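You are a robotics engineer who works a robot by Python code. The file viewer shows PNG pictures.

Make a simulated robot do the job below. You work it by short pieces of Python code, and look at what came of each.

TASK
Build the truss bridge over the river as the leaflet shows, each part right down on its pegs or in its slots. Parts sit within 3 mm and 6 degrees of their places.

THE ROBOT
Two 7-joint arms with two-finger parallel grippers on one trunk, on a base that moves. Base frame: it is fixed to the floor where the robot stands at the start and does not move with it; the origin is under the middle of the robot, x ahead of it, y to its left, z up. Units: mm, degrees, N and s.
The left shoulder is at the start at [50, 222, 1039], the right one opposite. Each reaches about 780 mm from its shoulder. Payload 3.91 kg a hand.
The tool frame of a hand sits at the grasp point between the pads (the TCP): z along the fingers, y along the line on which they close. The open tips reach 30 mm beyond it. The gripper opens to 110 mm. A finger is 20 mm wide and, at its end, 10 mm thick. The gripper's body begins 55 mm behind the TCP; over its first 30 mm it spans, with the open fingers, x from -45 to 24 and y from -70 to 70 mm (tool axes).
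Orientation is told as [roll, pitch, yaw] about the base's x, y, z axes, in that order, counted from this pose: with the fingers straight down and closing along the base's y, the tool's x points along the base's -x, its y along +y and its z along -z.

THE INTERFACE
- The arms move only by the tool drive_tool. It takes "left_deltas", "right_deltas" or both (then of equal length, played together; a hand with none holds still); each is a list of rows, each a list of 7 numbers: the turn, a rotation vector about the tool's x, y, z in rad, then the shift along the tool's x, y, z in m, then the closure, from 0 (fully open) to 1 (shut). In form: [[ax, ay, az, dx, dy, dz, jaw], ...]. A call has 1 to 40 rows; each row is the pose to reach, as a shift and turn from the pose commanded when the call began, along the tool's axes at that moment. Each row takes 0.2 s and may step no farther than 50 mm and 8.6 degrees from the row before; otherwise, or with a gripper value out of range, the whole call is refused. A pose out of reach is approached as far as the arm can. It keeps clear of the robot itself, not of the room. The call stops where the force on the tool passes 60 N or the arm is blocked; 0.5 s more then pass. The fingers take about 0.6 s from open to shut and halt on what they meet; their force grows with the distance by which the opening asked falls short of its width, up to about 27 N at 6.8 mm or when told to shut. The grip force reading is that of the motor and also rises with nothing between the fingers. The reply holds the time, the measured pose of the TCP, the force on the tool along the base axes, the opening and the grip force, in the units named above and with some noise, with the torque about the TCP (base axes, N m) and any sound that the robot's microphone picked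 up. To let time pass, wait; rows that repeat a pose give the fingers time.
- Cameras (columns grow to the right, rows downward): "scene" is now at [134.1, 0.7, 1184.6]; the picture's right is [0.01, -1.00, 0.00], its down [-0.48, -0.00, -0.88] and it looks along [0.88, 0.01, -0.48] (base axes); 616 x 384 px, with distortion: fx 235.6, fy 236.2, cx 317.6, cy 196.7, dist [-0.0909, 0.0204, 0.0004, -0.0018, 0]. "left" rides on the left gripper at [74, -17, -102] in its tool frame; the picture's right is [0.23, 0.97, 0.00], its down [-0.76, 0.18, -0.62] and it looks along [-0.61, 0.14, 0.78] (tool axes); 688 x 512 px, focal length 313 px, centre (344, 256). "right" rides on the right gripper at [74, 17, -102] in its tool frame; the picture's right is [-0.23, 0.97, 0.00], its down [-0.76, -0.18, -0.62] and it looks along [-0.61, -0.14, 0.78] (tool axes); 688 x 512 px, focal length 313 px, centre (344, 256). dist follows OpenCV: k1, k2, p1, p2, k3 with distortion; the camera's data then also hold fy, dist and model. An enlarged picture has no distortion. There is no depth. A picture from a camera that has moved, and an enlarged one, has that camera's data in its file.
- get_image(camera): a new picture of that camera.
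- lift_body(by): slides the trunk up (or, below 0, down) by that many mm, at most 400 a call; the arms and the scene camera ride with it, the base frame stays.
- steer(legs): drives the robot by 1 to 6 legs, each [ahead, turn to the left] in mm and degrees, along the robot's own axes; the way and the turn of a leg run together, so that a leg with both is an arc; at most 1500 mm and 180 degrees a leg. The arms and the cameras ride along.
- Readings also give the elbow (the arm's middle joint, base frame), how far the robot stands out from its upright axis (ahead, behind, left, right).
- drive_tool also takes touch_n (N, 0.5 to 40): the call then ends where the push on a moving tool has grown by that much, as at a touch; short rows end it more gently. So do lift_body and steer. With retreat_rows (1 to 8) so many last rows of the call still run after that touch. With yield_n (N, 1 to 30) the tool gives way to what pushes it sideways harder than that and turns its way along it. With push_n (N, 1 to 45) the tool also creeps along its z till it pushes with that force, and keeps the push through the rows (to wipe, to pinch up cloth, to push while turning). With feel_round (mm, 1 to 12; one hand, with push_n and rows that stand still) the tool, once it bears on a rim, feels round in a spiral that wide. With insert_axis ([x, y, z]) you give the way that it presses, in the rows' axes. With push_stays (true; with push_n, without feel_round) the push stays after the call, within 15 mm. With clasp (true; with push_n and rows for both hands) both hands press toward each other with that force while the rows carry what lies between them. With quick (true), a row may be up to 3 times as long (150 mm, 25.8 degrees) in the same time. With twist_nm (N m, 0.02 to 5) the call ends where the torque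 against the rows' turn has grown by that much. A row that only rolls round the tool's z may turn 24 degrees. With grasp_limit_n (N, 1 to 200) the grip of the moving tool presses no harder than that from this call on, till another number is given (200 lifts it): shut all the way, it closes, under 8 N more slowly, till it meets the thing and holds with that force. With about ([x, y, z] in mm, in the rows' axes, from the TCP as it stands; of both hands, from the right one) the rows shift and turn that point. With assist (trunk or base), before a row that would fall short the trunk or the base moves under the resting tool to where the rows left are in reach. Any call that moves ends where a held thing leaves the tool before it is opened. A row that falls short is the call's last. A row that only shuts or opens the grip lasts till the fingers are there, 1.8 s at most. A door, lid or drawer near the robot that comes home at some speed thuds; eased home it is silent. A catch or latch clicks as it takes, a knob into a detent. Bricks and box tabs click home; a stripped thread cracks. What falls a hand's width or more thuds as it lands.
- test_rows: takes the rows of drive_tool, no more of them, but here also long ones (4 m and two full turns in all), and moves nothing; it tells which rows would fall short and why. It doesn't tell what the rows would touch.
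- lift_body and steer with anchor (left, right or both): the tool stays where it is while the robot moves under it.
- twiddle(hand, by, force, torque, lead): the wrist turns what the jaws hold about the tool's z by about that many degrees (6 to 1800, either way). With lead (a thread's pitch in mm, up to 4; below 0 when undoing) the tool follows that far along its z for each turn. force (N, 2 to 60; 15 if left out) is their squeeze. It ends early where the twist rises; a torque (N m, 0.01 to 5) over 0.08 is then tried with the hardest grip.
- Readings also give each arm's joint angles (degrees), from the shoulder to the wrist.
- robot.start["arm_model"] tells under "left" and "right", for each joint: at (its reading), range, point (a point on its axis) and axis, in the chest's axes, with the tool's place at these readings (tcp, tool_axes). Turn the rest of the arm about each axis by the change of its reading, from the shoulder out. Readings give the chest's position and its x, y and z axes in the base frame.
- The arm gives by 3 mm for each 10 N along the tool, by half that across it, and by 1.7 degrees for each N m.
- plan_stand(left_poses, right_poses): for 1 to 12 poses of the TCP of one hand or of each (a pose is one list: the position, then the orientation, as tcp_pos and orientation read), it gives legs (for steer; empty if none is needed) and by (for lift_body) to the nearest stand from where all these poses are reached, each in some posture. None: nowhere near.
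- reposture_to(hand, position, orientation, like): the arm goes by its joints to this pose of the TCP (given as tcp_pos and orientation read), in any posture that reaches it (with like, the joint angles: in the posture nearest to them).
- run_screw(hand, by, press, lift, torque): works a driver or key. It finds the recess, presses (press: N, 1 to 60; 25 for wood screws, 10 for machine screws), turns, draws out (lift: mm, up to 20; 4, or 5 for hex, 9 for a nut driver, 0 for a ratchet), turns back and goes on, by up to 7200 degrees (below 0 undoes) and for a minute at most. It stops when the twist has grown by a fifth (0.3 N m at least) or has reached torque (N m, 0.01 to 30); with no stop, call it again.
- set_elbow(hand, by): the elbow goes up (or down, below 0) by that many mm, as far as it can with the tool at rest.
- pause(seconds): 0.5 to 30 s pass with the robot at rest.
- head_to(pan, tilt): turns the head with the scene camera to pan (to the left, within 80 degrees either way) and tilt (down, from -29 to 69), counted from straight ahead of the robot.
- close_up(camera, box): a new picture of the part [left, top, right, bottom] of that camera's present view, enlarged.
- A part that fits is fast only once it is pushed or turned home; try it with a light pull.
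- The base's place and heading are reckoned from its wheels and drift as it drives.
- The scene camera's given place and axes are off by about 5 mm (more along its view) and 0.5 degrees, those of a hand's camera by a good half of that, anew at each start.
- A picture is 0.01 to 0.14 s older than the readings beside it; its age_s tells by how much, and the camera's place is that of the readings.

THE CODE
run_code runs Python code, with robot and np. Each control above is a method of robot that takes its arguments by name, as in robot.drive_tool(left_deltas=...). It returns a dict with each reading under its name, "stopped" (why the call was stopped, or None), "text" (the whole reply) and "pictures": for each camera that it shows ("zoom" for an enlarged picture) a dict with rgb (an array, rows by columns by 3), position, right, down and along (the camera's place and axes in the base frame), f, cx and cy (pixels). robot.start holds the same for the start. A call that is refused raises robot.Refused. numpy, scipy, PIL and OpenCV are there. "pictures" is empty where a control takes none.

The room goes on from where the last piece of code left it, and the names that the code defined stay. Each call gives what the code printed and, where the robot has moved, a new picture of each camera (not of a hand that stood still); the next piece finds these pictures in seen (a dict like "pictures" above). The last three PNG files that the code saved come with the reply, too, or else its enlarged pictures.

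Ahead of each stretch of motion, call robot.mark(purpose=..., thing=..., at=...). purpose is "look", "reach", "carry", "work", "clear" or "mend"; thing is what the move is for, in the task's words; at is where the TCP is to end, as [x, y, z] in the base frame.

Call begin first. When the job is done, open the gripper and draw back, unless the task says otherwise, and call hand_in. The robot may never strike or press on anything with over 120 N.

Request:
begin()

```text
The code runs in /workdir/runs/start0.
time: 0.0
left_tcp_pos: [262.3, 97.9, 1104.5]
left_orientation: [-0.1, 0.1, 0.0]
left_wrist_force: [-0.2, -0.6, -0.7]
left_torque: [-0.02, 0.01, -0.03]
left_width: 110.0
left_grasp_force: 0.2
left_joint angles: [123.3, 32.4, -70.6, 113.5, 133.2, -108.8, 93.8]
left_elbow: [265.0, 366.6, 1188.8]
right_tcp_pos: [487.8, -223.3, 1022.6]
right_orientation: [-0.1, 0.0, -0.1]
right_wrist_force: [-0.2, 0.4, 0.0]
right_torque: [-0.03, -0.01, 0.01]
right_width: 110.2
right_grasp_force: 0.1
right_joint angles: [102.8, 39.3, -76.2, 81.3, -82.9, 112.9, -135.2]
right_elbow: [287.9, -396.4, 1094.6]
trunk travel left (down, up): [-281.0, 201.0]
robot x, y, heading: [-1.8, 0.8, -0.1]
stands out: [536.0, 293.0, 431.0, 464.0]
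chest position: [-0.1, 0.6, 1039.9]
chest axes: [[1.0, 0.0, 0.0], [0.0, 1.0, 0.0], [0.0, 0.0, 1.0]]
head pan, tilt: [0.4, 28.8]
at 0 s; pictures: scene, right, left
```

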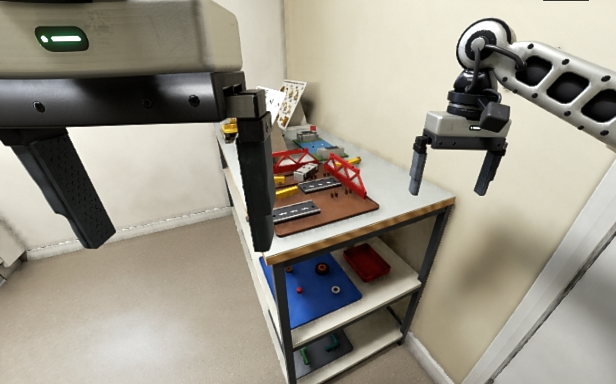

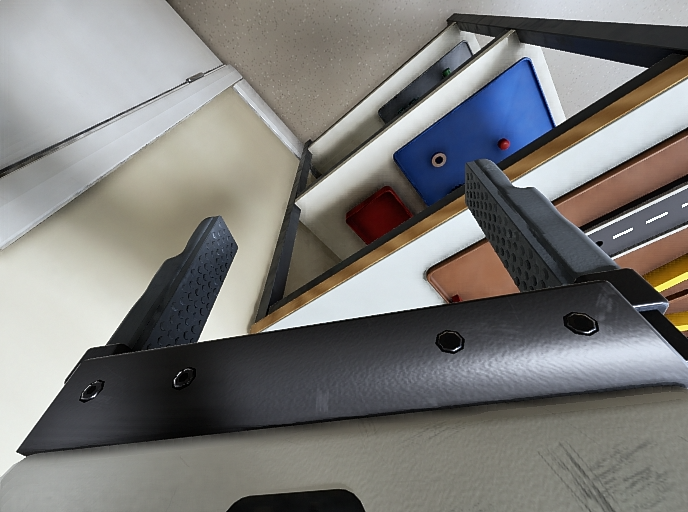

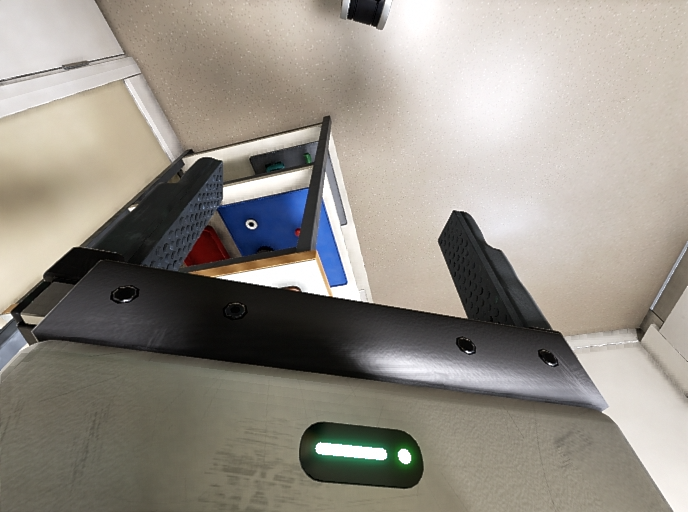

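```python
print(robot.start.keys())
print(robot.start['text'])
print(robot.start['arm_model'])
from PIL import Image
r=robot.close_up(camera='scene',box=[215,70,415,260])
print(r['text'])
p=r['pictures']['zoom']; print({k:v for k,v in p.items() if k!='rgb'}, p['rgb'].shape)
print({k:v for k,v in robot.start['pictures']['scene'].items() if k!='rgb'})
```

```text
dict_keys(['stopped', 'text', 'time', 'left_tcp_pos', 'left_orientation', 'left_wrist_force', 'left_torque', 'left_width', 'left_grasp_force', 'left_joint angles', 'left_elbow', 'right_tcp_pos', 'right_orientation', 'right_wrist_force', 'right_torque', 'right_width', 'right_grasp_force', 'right_joint angles', 'right_elbow', 'trunk travel left (down, up)', 'robot x, y, heading', 'stands out', 'chest position', 'chest axes', 'head pan, tilt', 'pictures', 'arm_model'])
time: 0.0
left_tcp_pos: [262.3, 97.9, 1104.5]
left_orientation: [-0.1, 0.1, 0.0]
left_wrist_force: [-0.2, -0.6, -0.7]
left_torque: [-0.02, 0.01, -0.03]
left_width: 110.0
left_grasp_force: 0.2
left_joint angles: [123.3, 32.4, -70.6, 113.5, 133.2, -108.8, 93.8]
left_elbow: [265.0, 366.6, 1188.8]
right_tcp_pos: [487.8, -223.3, 1022.6]
right_orientation: [-0.1, 0.0, -0.1]
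right_wrist_force: [-0.2, 0.4, 0.0]
right_torque: [-0.03, -0.01, 0.01]
right_width: 110.2
right_grasp_force: 0.1
right_joint angles: [102.8, 39.3, -76.2, 81.3, -82.9, 112.9, -135.2]
right_elbow: [287.9, -396.4, 1094.6]
trunk travel left (down, up): [-281.0, 201.0]
robot x, y, heading: [-1.8, 0.8, -0.1]
stands out: [536.0, 293.0, 431.0, 464.0]
chest position: [-0.1, 0.6, 1039.9]
chest axes: [[1.0, 0.0, 0.0], [0.0, 1.0, 0.0], [0.0, 0.0, 1.0]]
head pan, tilt: [0.4, 28.8]
{'left': {'at': [123.3, 32.44, -70.58, 113.54, 133.16, -108.81, 93.78], 'range': [[-66.0, 170.0], [-23.0, 147.0], [-147.0, 147.0], [2.0, 144.0], [-164.0, 164.0], [-115.0, 115.0], [-172.0, 172.0]], 'point': [[50.0, 157.8, 0.0], [50.0, 222.2, 0.0], [113.0, 270.1, 41.4], [264.7, 366.0, 149.0], [273.9, 282.4, 191.8], [261.9, 97.6, 255.3], [261.9, 97.5, 200.3]], 'axis': [[0.0, -1.0, 0.0], [-0.549, 0.0, 0.8358], [-0.7054, -0.5364, -0.4633], [0.6668, -0.2805, -0.6904], [0.0614, 0.944, -0.3243], [-0.9979, 0.0651, 0.0006], [0.0007, 0.0019, 1.0]], 'slides': [False, False, False, False, False, False, False], 'tcp': [261.8, 97.2, 65.3], 'tool_axes': [[-1.0, -0.0008, 0.0007], [-0.0008, 1.0, -0.0019], [-0.0007, -0.0019, -1.0]]}, 'right': {'at': [102.78, 39.26, -76.25, 81.35, -82.9, 112.88, -135.24], 'range': [[-66.0, 170.0], [-23.0, 147.0], [-147.0, 147.0], [2.0, 144.0], [-164.0, 164.0], [-115.0, 115.0], [-172.0, 172.0]], 'point': [[50.0, -157.8, 0.0], [50.0, -222.2, 0.0], [117.4, -278.7, 15.3], [285.7, -395.5, 58.3], [359.2, -350.6, 96.5], [487.4, -223.6, 172.8], [487.4, -223.6, 117.8]], 'axis': [[0.0, -1.0, 0.0], [0.2212, 0.0, -0.9752], [0.7551, -0.6328, 0.1713], [-0.3616, -0.184, 0.914], [0.6543, 0.6483, 0.3894], [-0.7038, 0.7104, -0.0002], [0.0006, 0.0003, -1.0]], 'slides': [False, False, False, False, False, False,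 False], 'tcp': [487.5, -223.5, -17.2], 'tool_axes': [[-1.0, 0.0005, -0.0006], [0.0005, 1.0, 0.0003], [0.0006, 0.0003, -1.0]]}}
1.96 times; it has an f, cx and cy of its own
{'position': array([1.3410e+02, 7.0000e-01, 1.1846e+03]), 'right': array([ 0.0071, -1.    ,  0.    ]), 'down': array([-0.481 , -0.0034, -0.8767]), 'along': array([ 0.8767,  0.0062, -0.481 ]), 'f': 461.3, 'cx': 312.6, 'cy': 258.3, 'age_s': 0.037} (385, 616, 3)
{'position': array([1.3410e+02, 7.0000e-01, 1.1846e+03]), 'right': array([ 0.0071, -1.    ,  0.    ]), 'down': array([-0.481 , -0.0034, -0.8767]), 'along': array([ 0.8767,  0.0062, -0.481 ]), 'f': 235.6, 'cx': 317.6, 'cy': 196.7, 'fy': 236.2, 'dist': array([-0.0909,  0.0204,  0.0004, -0.0018,  0.    ]), 'model': 'radial', 'age_s': 0.037}
at 0 s; pictures: 002_zoom.png
```

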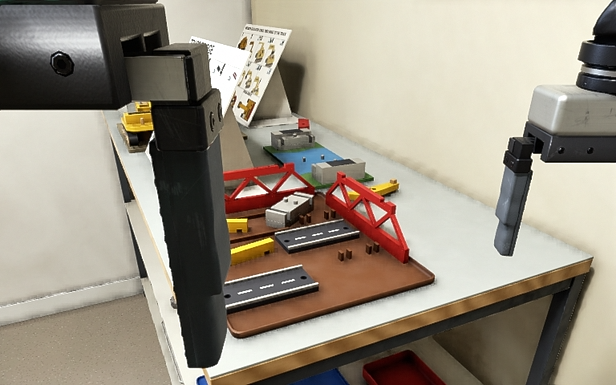

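```python
import cv2, json
from scipy.spatial.transform import Rotation as Rot
np.set_printoptions(precision=2,suppress=True,linewidth=150)
def ray(p,u,v):
    if 'dist' in p and p.get('dist') is not None:
        K=np.array([[p['f'],0,p['cx']],[0,p.get('fy',p['f']),p['cy']],[0,0,1]])
        x,y=cv2.undistortPointsIter(np.array([[[u,v]]],float),K,np.array(p['dist'],float),None,None,(3,50,1e-9))[0,0]
    else:
        x=(u-p['cx'])/p['f']; y=(v-p['cy'])/p['f']
    d=np.array(p['along'])+x*np.array(p['right'])+y*np.array(p['down'])
    return np.array(p['position'],float), d/np.linalg.norm(d)
def onz(p,u,v,z):
    o,d=ray(p,u,v); return o+d*(z-o[2])/d[2]
def tri(*obs):
    A=np.zeros((3,3));b=np.zeros(3);R=[]
    for p,u,v in obs:
        o,d=ray(p,u,v);M=np.eye(3)-np.outer(d,d);A+=M;b+=M@o;R.append((o,M))
    X=np.linalg.solve(A,b)
    return X,[round(float(np.linalg.norm(M@(X-o))),2) for o,M in R]
def proj(p,X):
    X=np.atleast_2d(np.array(X,float))-np.array(p['position'])
    z=X@np.array(p['along']);x=X@np.array(p['right'])/z;y=X@np.array(p['down'])/z
    if 'dist' in p and p.get('dist') is not None:
        k1,k2,p1,p2,k3=p['dist'];r2=x*x+y*y;f=1+k1*r2+k2*r2*r2+k3*r2**3
        x,y=x*f+2*p1*x*y+p2*(r2+2*x*x),y*f+p1*(r2+2*y*y)+2*p2*x*y
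    return np.stack([p['cx']+p['f']*x,p['cy']+p.get('fy',p['f'])*y],1)
P0=robot.start['pictures']
print(tri((P0['scene'],455,197),(P0['right'],250,331)))
print(tri((P0['scene'],268,258),(P0['left'],318,260)))
print(tri((P0['scene'],336,289),(P0['left'],251,224),(P0['right'],438,159)))
for n in P0: Image.fromarray(P0[n]['rgb']).save(f's0_{n}.png')
Image.fromarray(P0['scene']['rgb']).resize((1232,768),Image.LANCZOS).save('a.png')
```

```text
(array([ 711.22, -396.87,  866.86]), [5.0, 5.0])
(array([488.38, 106.86, 844.47]), [3.98, 3.98])
(array([709.85, -65.82, 475.65]), [9.6, 6.34, 5.21])
at 0 s; pictures: s0_right.png, s0_left.png, a.png
```

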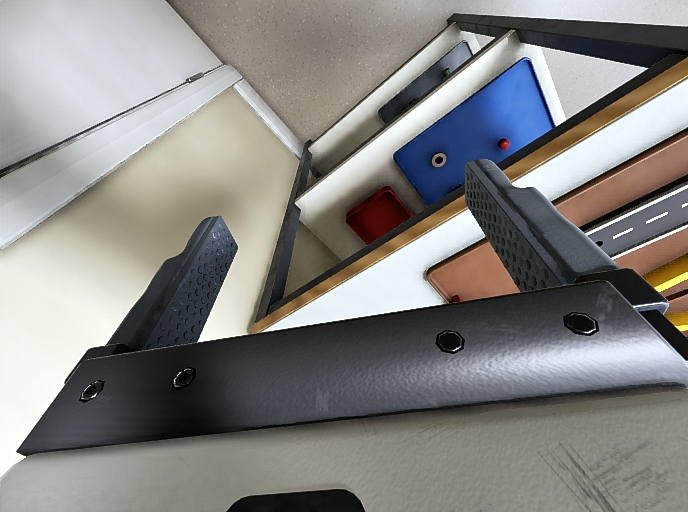

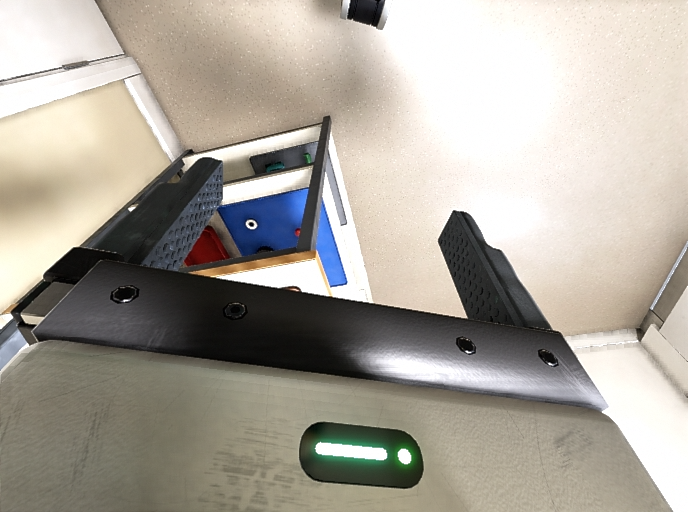

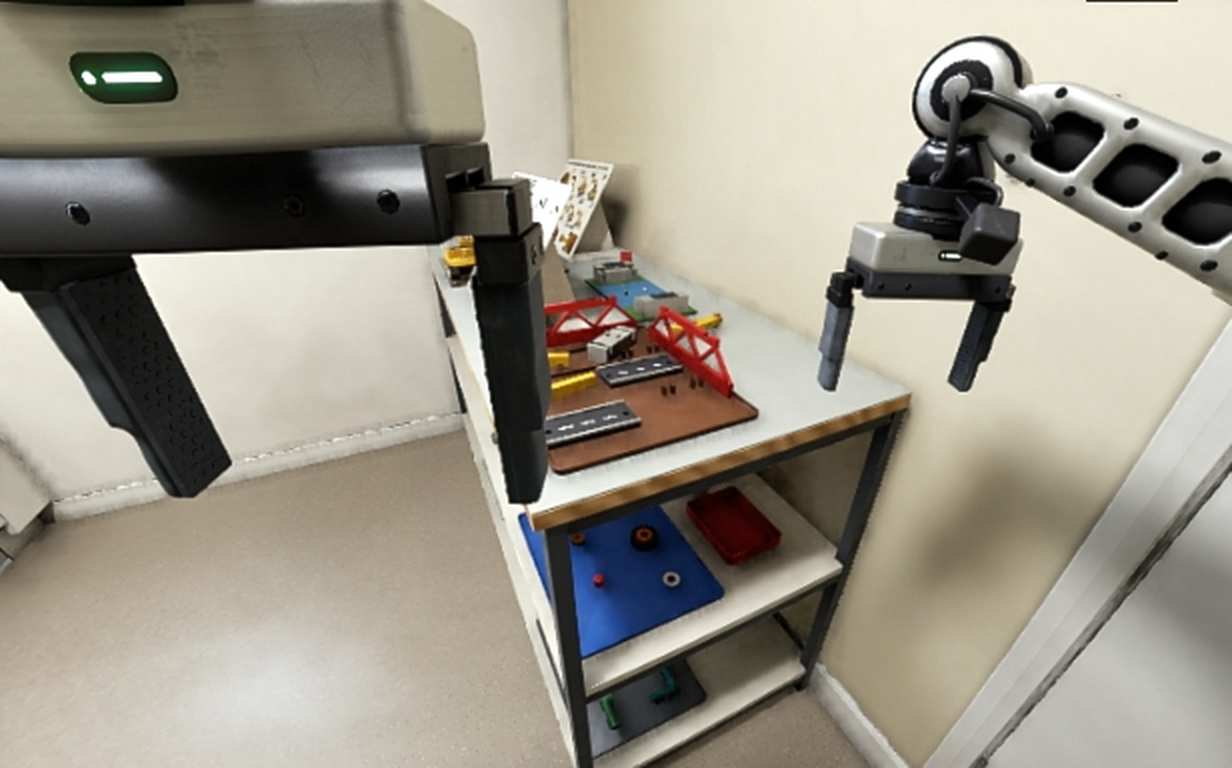

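```python
S=P0['scene']
for n,(u,v) in dict(c1=(266,257),c2=(455,197),far=(215,123),edge=(240,195),tray1=(277,236),tray2=(380,207),abut1=(331,156),abut2=(307,138),leaf=(280,148),leaf2=(290,128),digger=(230,140)).items():
    print(n,onz(S,u,v,855))
for n,(u,v) in dict(wall1=(232,212),wall2=(25,261),wallr=(410,343),door=(440,375),w3=(0,285)).items():
    print(n,onz(S,u,v,0))
r=robot.close_up(camera='scene',box=[255,125,385,245])
r=robot.close_up(camera='scene',box=[250,70,340,160])
```

```text
c1 [484.39 106.16 855.  ]
c2 [ 736.13 -407.73  855.  ]
far [1822.46  745.13  855.  ]
edge [743.76 235.61 855.  ]
tray1 [551.73  94.52 855.  ]
tray2 [ 678.14 -164.85  855.  ]
abut1 [1094.9   -49.67  855.  ]
abut2 [1388.71   66.4   855.  ]
leaf [1208.61  185.01  855.  ]
leaf2 [1632.34  185.13  855.  ]
digger [1358.13  475.61  855.  ]
wall1 [1988.18  821.54    0.  ]
wall2 [1285.14 2187.3     0.  ]
wallr [ 773.05 -460.26    0.  ]
door [ 621.04 -552.93    0.  ]
w3 [1073.5  2096.07    0.  ]
at 0 s; pictures: 003_zoom.png, 004_zoom.png
```

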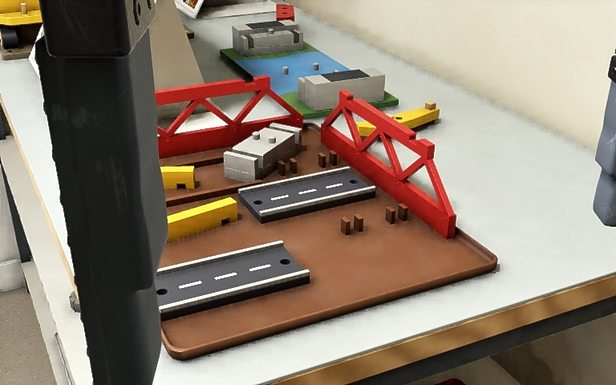

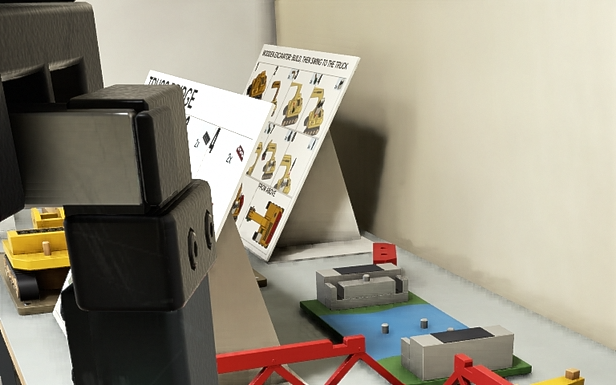

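```python
L=P0['left']
for uv in [(345,18),(385,28),(365,5)]: print(onz(L,*uv,0),onz(L,*uv,60))
print(robot.plan_stand(left_poses=[[1240,10,900,0,0,-64]])['text'])
print(robot.plan_stand(right_poses=[[1240,10,900,0,0,-64]])['text'])
print(robot.plan_stand(right_poses=[[1240,10,900,0,0,-64],[700,50,880,0,0,-64],[800,-100,880,0,0,-64]])['text'])
r=robot.close_up(camera='scene',box=[285,115,365,175])
Z0=r['pictures']['zoom']
```

```text
[212.07  87.64   0.  ] [210.87  87.27  60.  ]
[207.79 214.83   0.  ] [206.8  208.13  60.  ]
[168.05 139.06   0.  ] [169.04 136.13  60.  ]
legs: None
by: None
legs: [[0.0, 34.7], [1185.9, 0.0], [0.0, -34.7]]
by: 0.0
legs: [[0.0, 38.7], [960.5, 0.0], [0.0, -23.7]]
by: 0.0
at 0 s; pictures: scene, 008_zoom.png
```

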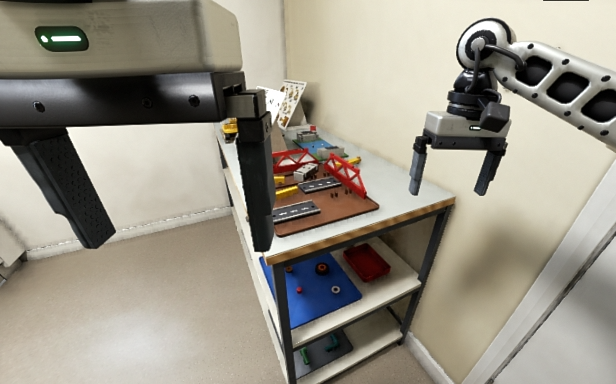

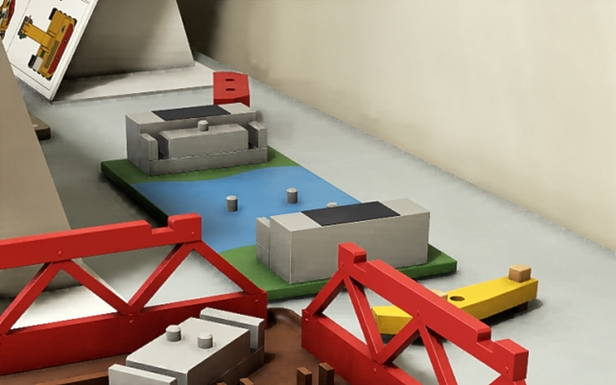

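```python
c1=np.array([488.,107.]); ang=np.radians(25.8)
es=np.array([np.cos(ang),np.sin(ang)]); et=np.array([np.sin(ang),-np.cos(ang)])
def st(xy): d=np.array(xy[:2])-c1; return np.array([d@es,d@et])
def xy(s,t): return c1+s*es+t*et
def simlegs(legs,pose=(0,0,0),n=20):
    x,y,h=pose; h=np.radians(h); out=[]
    for d,a in legs:
        a=np.radians(a)
        for i in range(n):
            x+=d/n*np.cos(h+a/n/2); y+=d/n*np.sin(h+a/n/2); h+=a/n
            out.append((x,y,np.degrees(h)))
    return np.array(out)
for t in (250,350,420,460,490,510,530):
    P=xy(640,t)
    r=robot.plan_stand(right_poses=[[P[0],P[1],900,0,0,-64]])
    if r['legs']:
        e=simlegs(r['legs'])[-1]; print(t,r['legs'],r['by'],st(e),e[2]-25.8)
    else: print(t,None)
o,d=ray(S,283,93); print(o+d*(1208-o[0])/d[0])
```

```text
250 [[0.0, 38.7], [960.5, 0.0], [0.0, -38.7]] 0.0 [ 450.33 -330.49] -25.800000000000008
350 [[0.0, 36.9], [1125.0, 0.0], [0.0, -36.9]] 0.0 [ 618.03 -332.65] -25.799999999999994
420 [[0.0, 34.7], [1185.9, 0.0], [0.0, -34.7]] 0.0 [ 685.7  -299.53] -25.8
460 [[0.0, 34.7], [1185.9, 0.0], [0.0, -34.7]] 0.0 [ 685.7  -299.53] -25.8
490 None
510 None
530 None
[1208.    155.27 1097.44]
at 0 s; pictures: scene
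```

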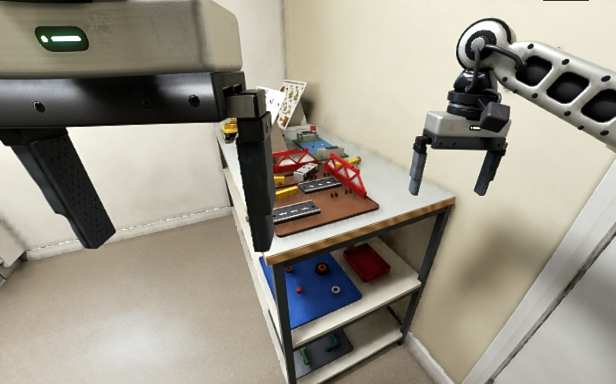

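```python
def zoom(cam,box): return robot.close_up(camera=cam,box=list(box))['pictures']['zoom']
A1=zoom('scene',[270,115,372,179]); A2=zoom('scene',[265,165,385,240]); A3=zoom('scene',[230,75,350,160])
robot.mark(purpose='reach',thing='the bench with the bridge parts',at=[488,-223,1192])
r=robot.lift_body(by=170); print(r['text'])
B1=zoom('scene',[270,145,372,215]); B2=zoom('scene',[255,195,400,295]); B3=zoom('scene',[220,100,360,200])
B0=robot.get_image(camera='scene')['pictures']['scene']
```

```text
time: 2.6
left_tcp_pos: [262.6, 96.6, 1274.0]
left_orientation: [-0.1, 0.2, 0.1]
left_wrist_force: [0.6, 0.5, 0.0]
left_torque: [-0.01, -0.02, -0.04]
left_width: 110.0
left_grasp_force: 0.0
left_joint angles: [123.3, 32.4, -70.6, 113.5, 133.1, -108.8, 93.8]
left_elbow: [266.4, 367.7, 1357.4]
right_tcp_pos: [486.8, -223.4, 1190.9]
right_orientation: [-0.1, 0.0, -0.2]
right_wrist_force: [-0.7, 0.5, 0.3]
right_torque: [0.0, 0.0, 0.0]
right_width: 110.2
right_grasp_force: 0.0
right_joint angles: [102.7, 39.3, -76.1, 81.4, -83.0, 112.9, -135.2]
right_elbow: [287.1, -395.9, 1267.2]
trunk travel left (down, up): [-451.0, 31.0]
robot x, y, heading: [-1.8, 0.8, -0.1]
stands out: [536.0, 293.0, 431.0, 465.0]
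chest position: [0.1, 0.6, 1208.7]
chest axes: [[1.0, 0.0, -0.0001], [0.0, 1.0, 0.0], [0.0001, 0.0, 1.0]]
head pan, tilt: [0.4, 28.8]
at 3 s; pictures: scene, right, left, 022_zoom.png, 023_zoom.png, 024_zoom.png
```

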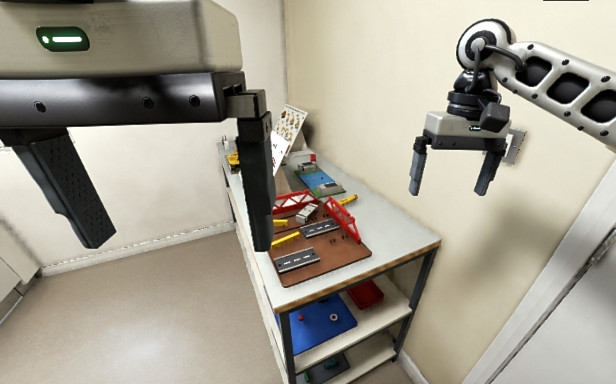

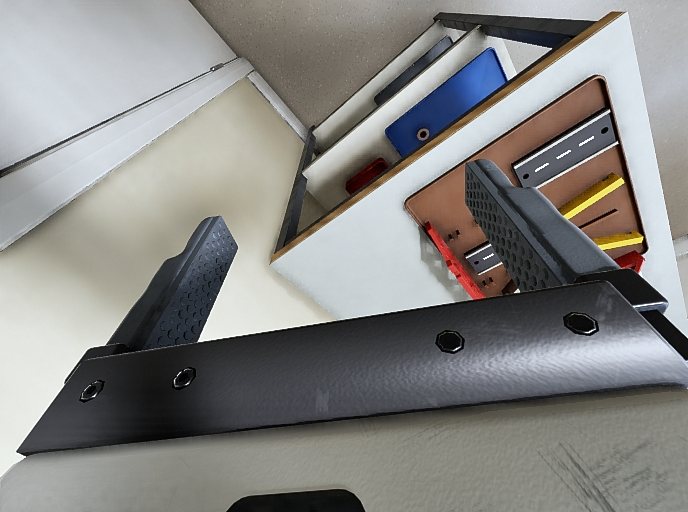

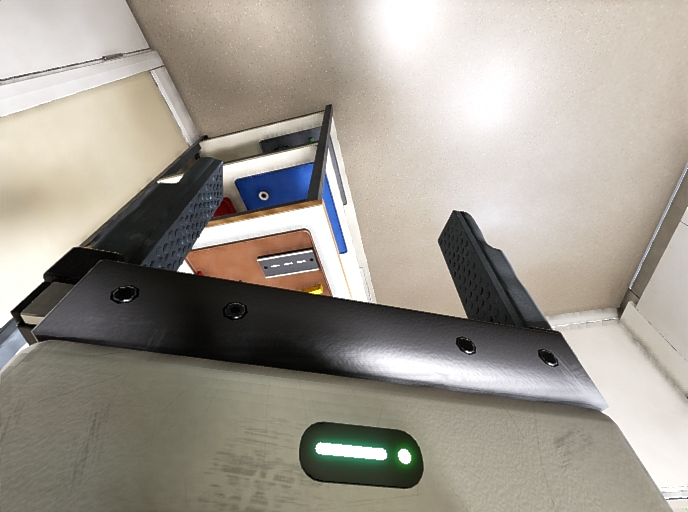

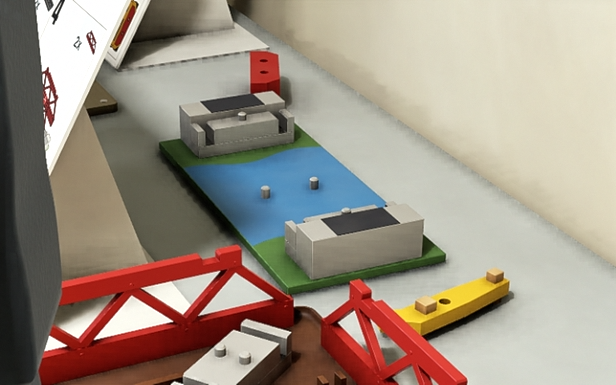

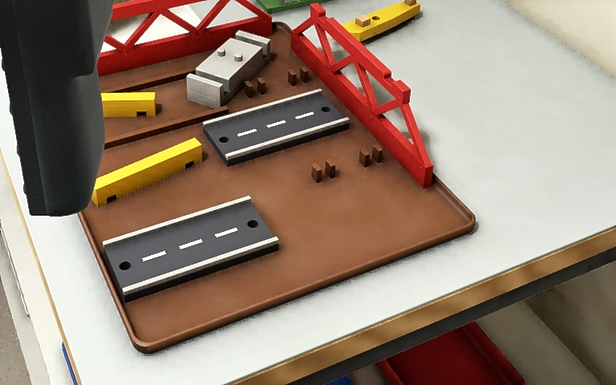

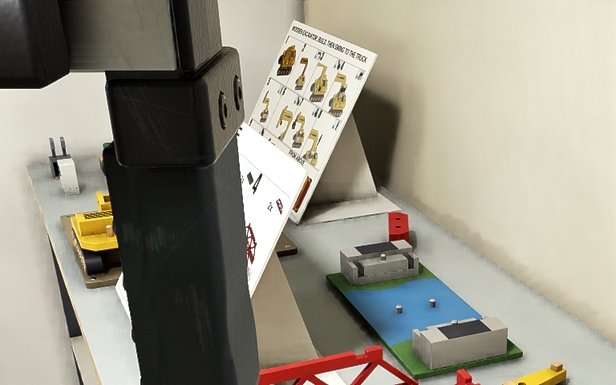

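```python
P1=dict(seen)
def crop(p,box,k=4,name='c.png',grid=None):
    im=Image.fromarray(p['rgb']).crop(box).resize(((box[2]-box[0])*k,(box[3]-box[1])*k),Image.BICUBIC); im.save(name)
crop(P0['left'],(300,0,430,70),6,'c.png')
print('c1',tri((P1['scene'],275,308),(P1['right'],628,12),(P1['left'],323,204)))
print('c2',tri((P1['scene'],442,240),(P1['right'],270,264),(S,455,197)))
print('far',tri((B3,25,167),(S,215,123)), onz(B3,25,167,850))
for n,a,b in [('peg1',(231,197),(265,187)),('peg2',(292,190),(314,179)),('pegfar',(203,122),(241,114)),('bc',(456,262),(445,253)),('bfar',(102,162),(160,142))]:
    X,e=tri((Z0,*a),(B1,*b)); print(n,X,e,st(X))
X,e=tri((S,285,93),(B3,308,170)); print('leaf top',X,e,st(X))
print(st(onz(B3,116,290,850)))
print(onz(P1['scene'],43,277,0),onz(P1['scene'],0,328,0),onz(P1['scene'],235,228,0))
```

```text
c1 (array([493.75, 107.89, 841.49]), [4.7, 0.75, 5.05])
c2 (array([ 756.14, -425.55,  843.33]), [1.44, 4.75, 3.52])
far (array([2084.17,  874.1 ,  804.86]), [12.57, 12.57]) [1925.68  815.65  850.  ]
peg1 [1197.32   29.36  871.28] [0.04, 0.04] [604.82 378.62]
peg2 [1214.86  -15.27  871.48] [0.15, 0.15] [601.19 426.44]
pegfar [1306.51   54.31  899.07] [0.61, 0.61] [713.99 403.68]
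bc [1097.09 -124.57  856.46] [0.31, 0.31] [447.58 473.58]
bfar [1323.25  136.73  862.74] [0.06, 0.06] [764.94 336.76]
leaf top [ 968.09  111.51 1116.96] [2.57, 2.57] [434.2  204.89]
[869.43  54.85]
[1285.57 2152.82    0.  ] [ 895.06 1977.64    0.  ] [1965.69  815.22    0.  ]
at 3 s; pictures: c.png
```

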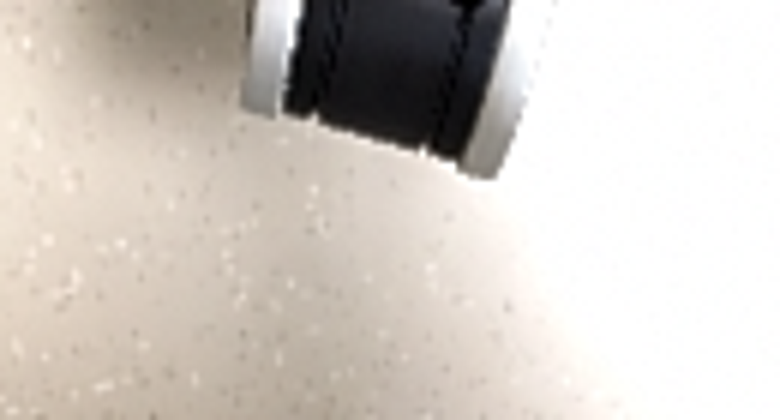

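```python
c1=np.array([494.,108.]); ang=np.radians(26.2)
es=np.array([np.cos(ang),np.sin(ang)]); et=np.array([np.sin(ang),-np.cos(ang)])
legs=[[60,76],[170,0],[560,-55]]
tr=simlegs(legs,(-1.8,.8,-.1))
q=np.array([st(e) for e in tr]); cl=np.where(q[:,0]<0,np.hypot(q[:,0],np.minimum(q[:,1],0)),-q[:,1])
print(q[-1],tr[-1,2]-26.2,cl.min())
assert cl.min()>345
robot.mark(purpose='reach',thing='the bench with the bridge parts',at=[1000,560,1191])
r=robot.steer(legs=legs); print(r['text'])
r=robot.head_to(pan=-68,tilt=38); print(r['head pan, tilt'])
```

```text
[ 171.17 -467.24] -5.299999999999965 420.1278928119164
time: 10.5
left_tcp_pos: [645.5, 796.5, 1274.4]
left_orientation: [-0.1, 0.0, 21.7]
left_wrist_force: [0.6, 0.4, -0.8]
left_torque: [0.0, 0.05, 0.02]
left_width: 110.0
left_grasp_force: 0.0
left_joint angles: [123.3, 32.4, -70.5, 113.6, 133.2, -108.8, 93.9]
left_elbow: [547.6, 1048.1, 1357.0]
right_tcp_pos: [974.8, 581.9, 1192.4]
right_orientation: [0.0, -0.1, 21.7]
right_wrist_force: [0.1, 0.7, 0.2]
right_torque: [0.03, -0.02, -0.04]
right_width: 110.2
right_grasp_force: 0.0
right_joint angles: [102.7, 39.2, -76.1, 81.3, -83.0, 113.0, -135.2]
right_elbow: [851.6, 347.4, 1266.4]
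trunk travel left (down, up): [-451.0, 32.0]
robot x, y, heading: [436.8, 609.1, 21.8]
stands out: [536.0, 293.0, 431.0, 464.0]
chest position: [438.9, 610.8, 1208.8]
chest axes: [[0.9296, 0.3686, 0.0], [-0.3686, 0.9296, 0.0], [0.0001, 0.0, 1.0]]
head pan, tilt: [0.4, 28.8]
cut short: leg 3
[-67.9, 38.0]
at 12 s; pictures: scene, right, left
```

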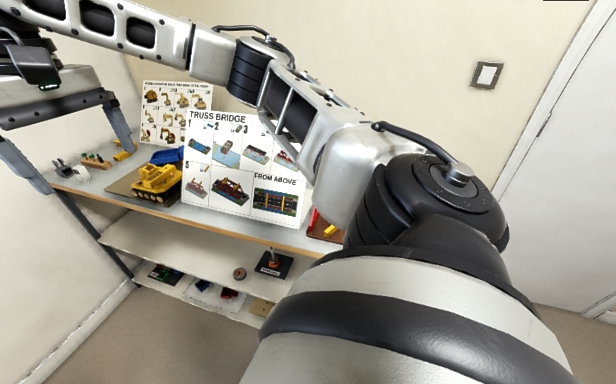

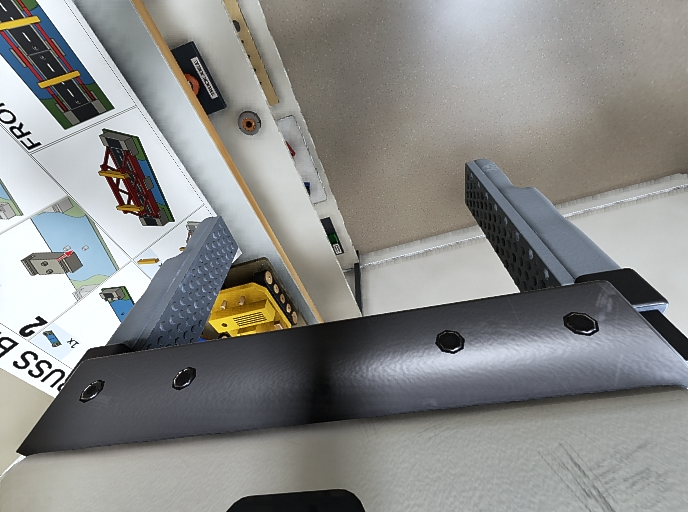

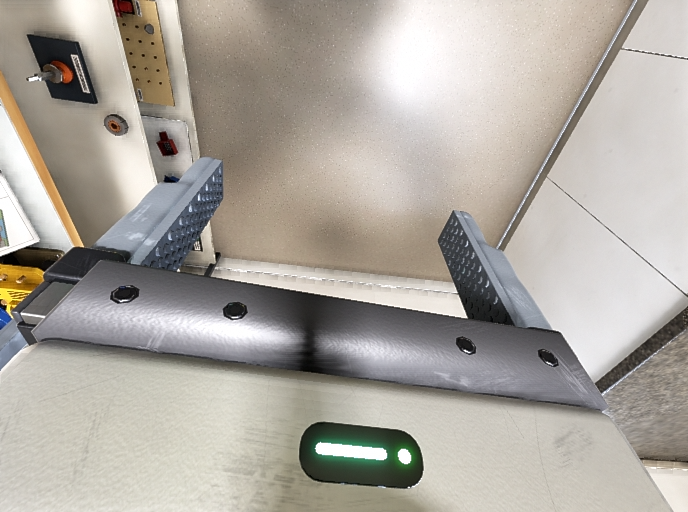

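```python
P2=dict(seen)
Lf=zoom('scene',[175,105,320,232])
def big(p,name,k=2): 
    im=Image.fromarray(p['rgb']); im.resize((im.width*k,im.height*k),Image.BICUBIC).save(name)
La=zoom('scene',[182,115,246,172]); Lb=zoom('scene',[238,118,302,174]); Lc=zoom('scene',[178,158,256,215]); Ld=zoom('scene',[246,168,310,226])
big(La,'a.png');big(Lb,'b.png');big(Lc,'c.png')
```

```text
at 12 s; pictures: a.png, b.png, c.png
```

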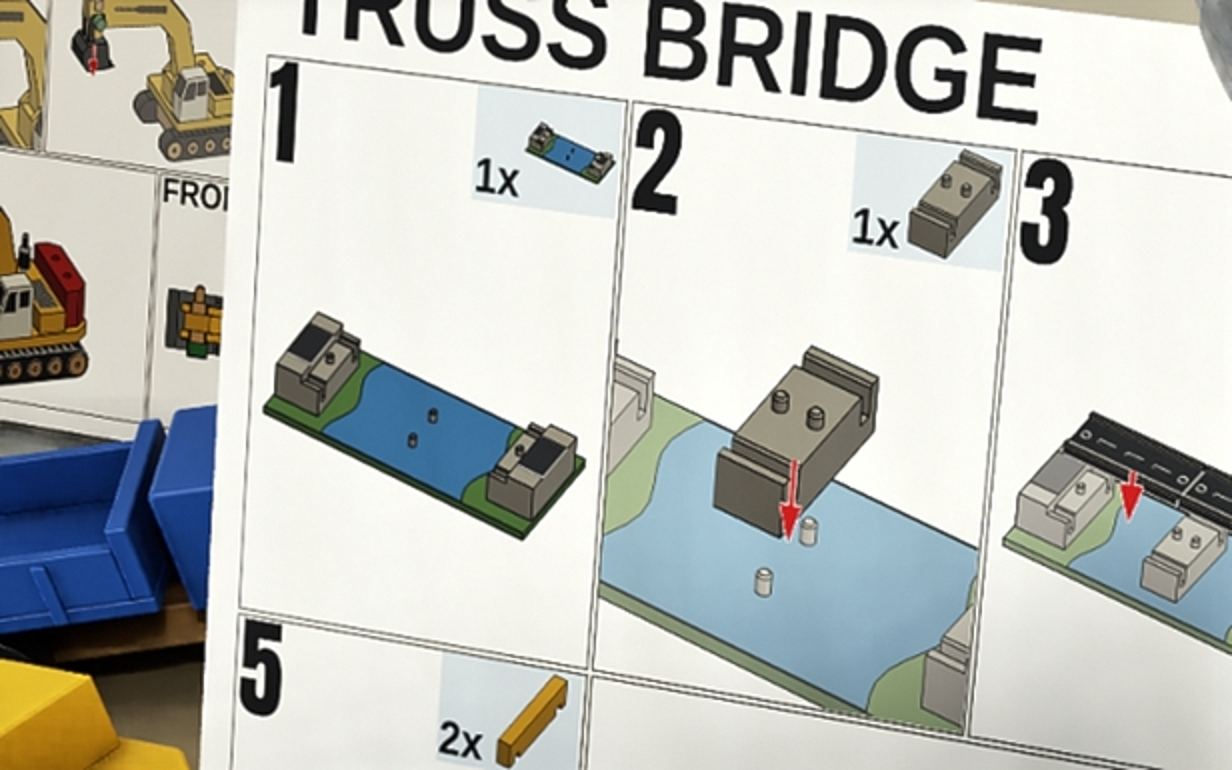

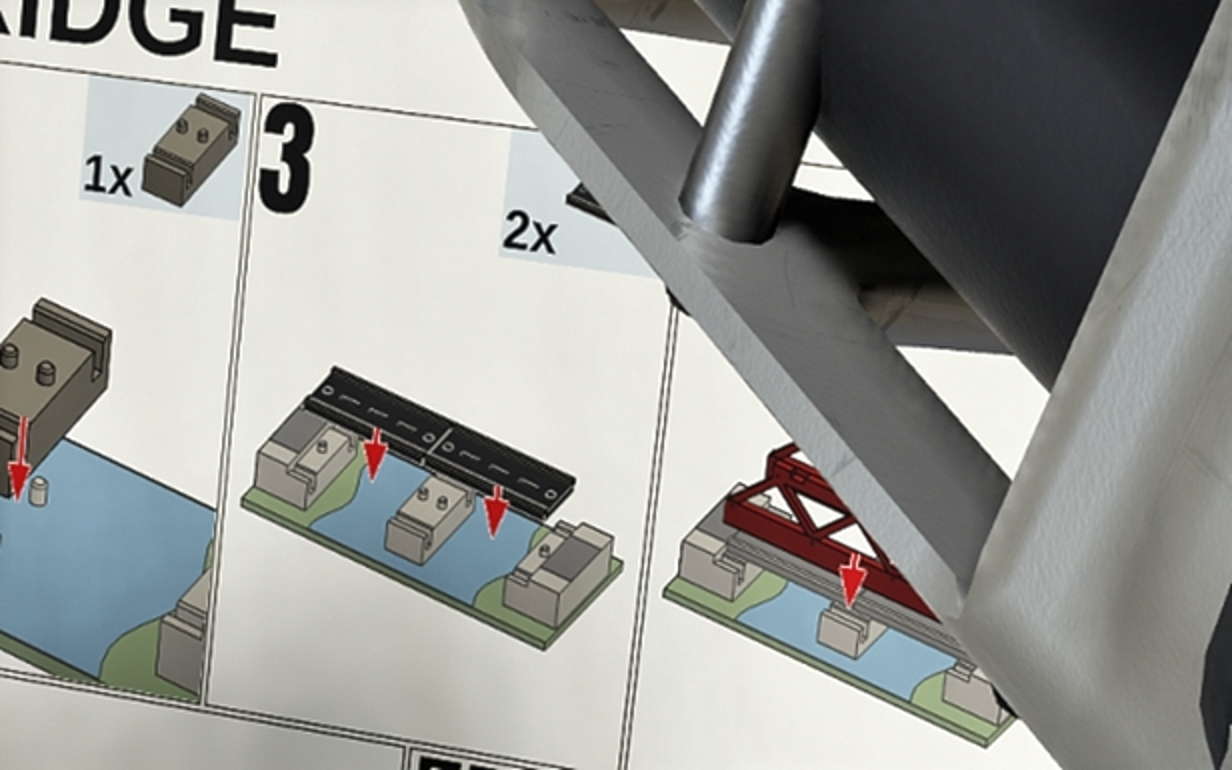

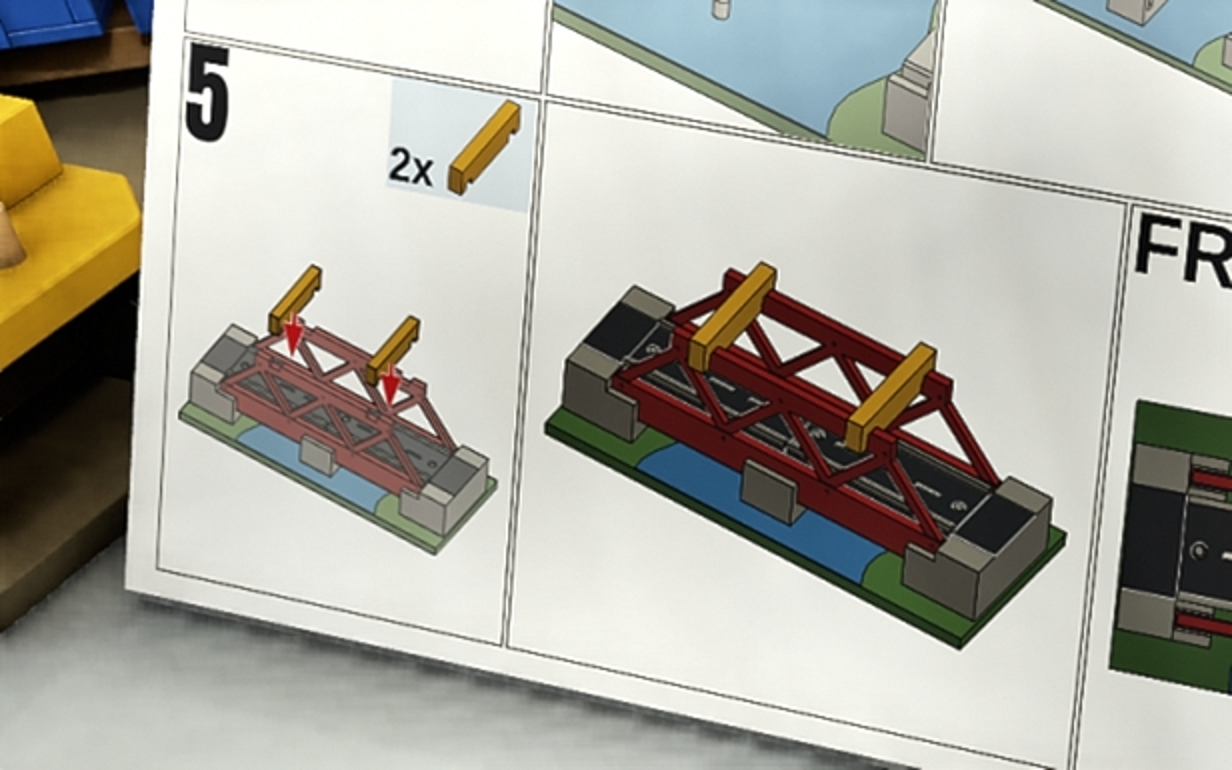

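```python
big(Ld,'a.png');big(Lf,'b.png');big(A3,'c.png')
```

```text
at 12 s; pictures: a.png, b.png, c.png
```

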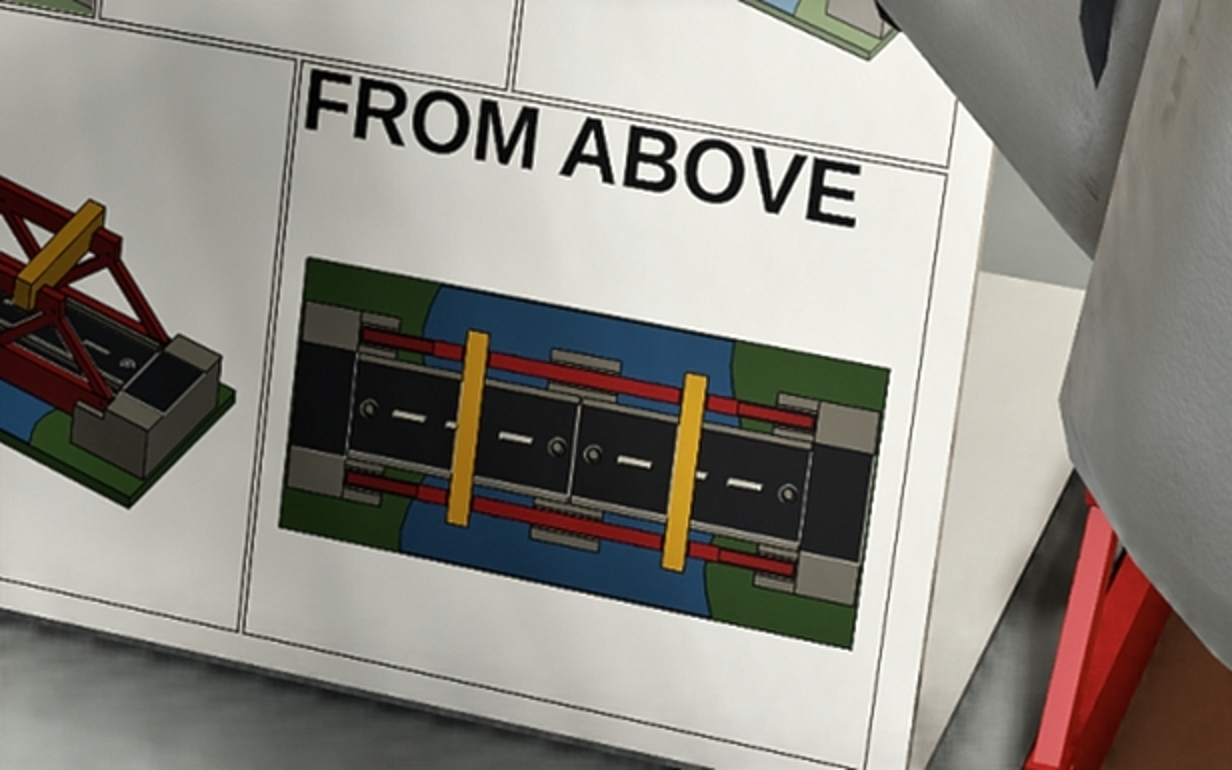

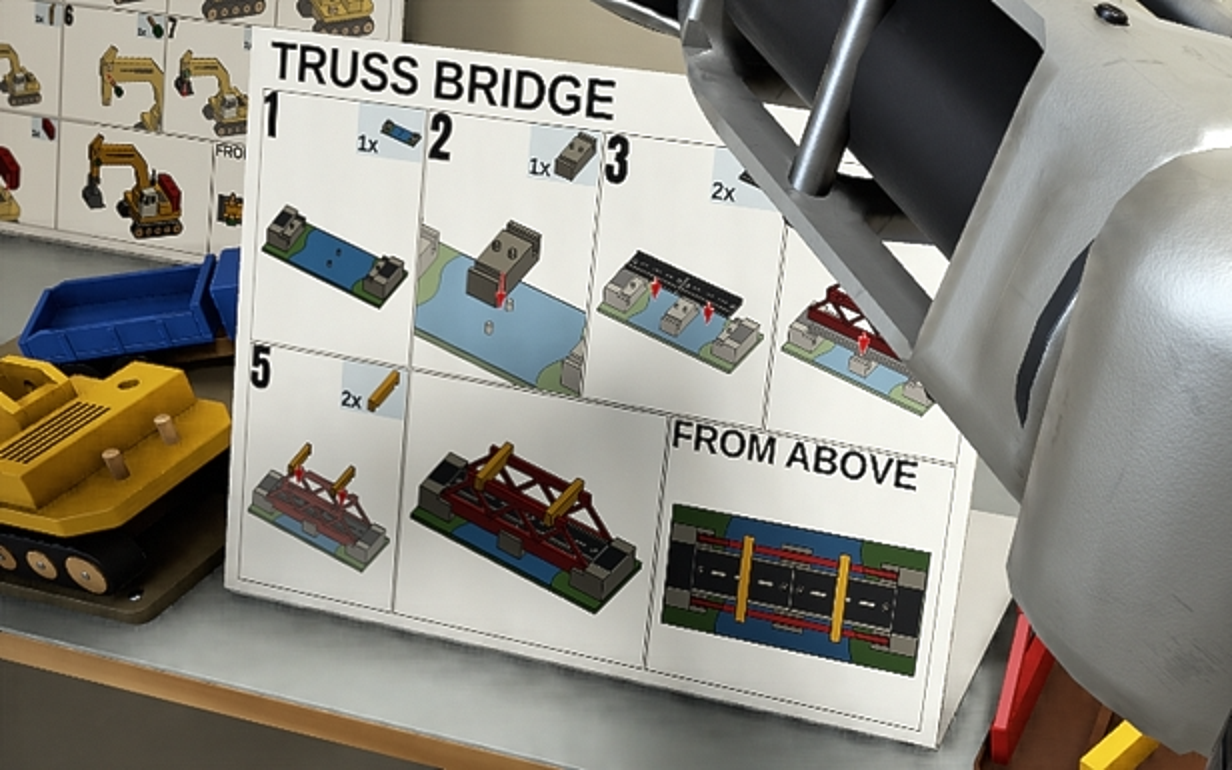

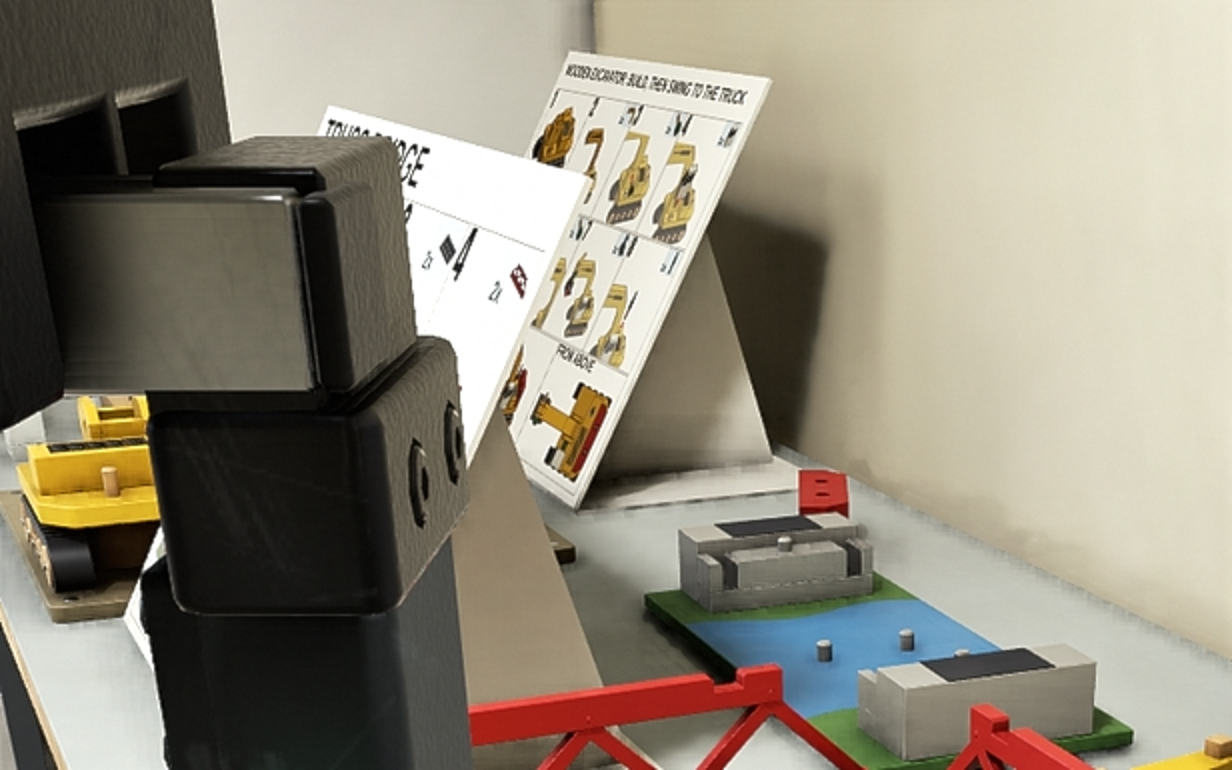

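```python
ZT=843
X,e=tri((A3,588/2,176/2),(B3,308,170)); print('top near',X,e,st(X))
X,e=tri((A3,328/2,107/2),(Lf,252/2,27/2)); print('top far',X,e,st(X))
for n,uv in dict(bl=(226,590),br=(938,748),e1=(0,628),e2=(530,768),trussend=(1000,762)).items(): print(n,st(onz(Lf,uv[0]/2,uv[1]/2,ZT)))
for uv in [(49,183),(322,252)]: print(st(onz(P2['scene'],*uv,ZT)))
for uv in [(130,0),(318,325)]: print('r',st(onz(P2['right'],*uv,ZT)))
for uv in [(0,97),(72,248)]: print('l',st(onz(P2['left'],*uv,ZT)))
for uv in [(628,12),(688,300)]: print('r1',st(onz(P1['right'],*uv,ZT)))
print('board corners',[st(onz(B1,u,v,ZT+8)) for u,v in [(160,142),(289,287),(445,253)]])
src=np.float32([(307,257),(890,369),(852,650),(279,527)])/2
H=cv2.getPerspectiveTransform(src,np.float32([(20,20),(1300,20),(1300,620),(20,620)]))
Image.fromarray(cv2.warpPerspective(Ld['rgb'],H,(1320,640),flags=cv2.INTER_CUBIC)).save('a.png')
big(B2,'b.png');big(B1,'c.png')
```

```text
top near [ 969.84  109.54 1116.63] [0.39, 0.39] [427.63 208.7 ]
top far [1368.57  304.36 1114.12] [4.97, 4.97] [871.41 209.95]
bl [864.54  51.19]
br [433.4  56.8]
e1 [958.56 -13.04]
e2 [619.43 -16.01]
trussend [400.85  57.07]
[1502.55  -22.35]
[347.61  -3.14]
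r [492.26 -10.5 ]
r [1083.37  -10.49]
l [550.73 -26.85]
l [847.8  -24.39]
r1 [-0.88  1.64]
r1 [612.96  -2.13]
board corners [array([783.68, 349.91]), array([451.3, 335. ]), array([447.48, 480.57])]
at 12 s; pictures: a.png, b.png, c.png
```

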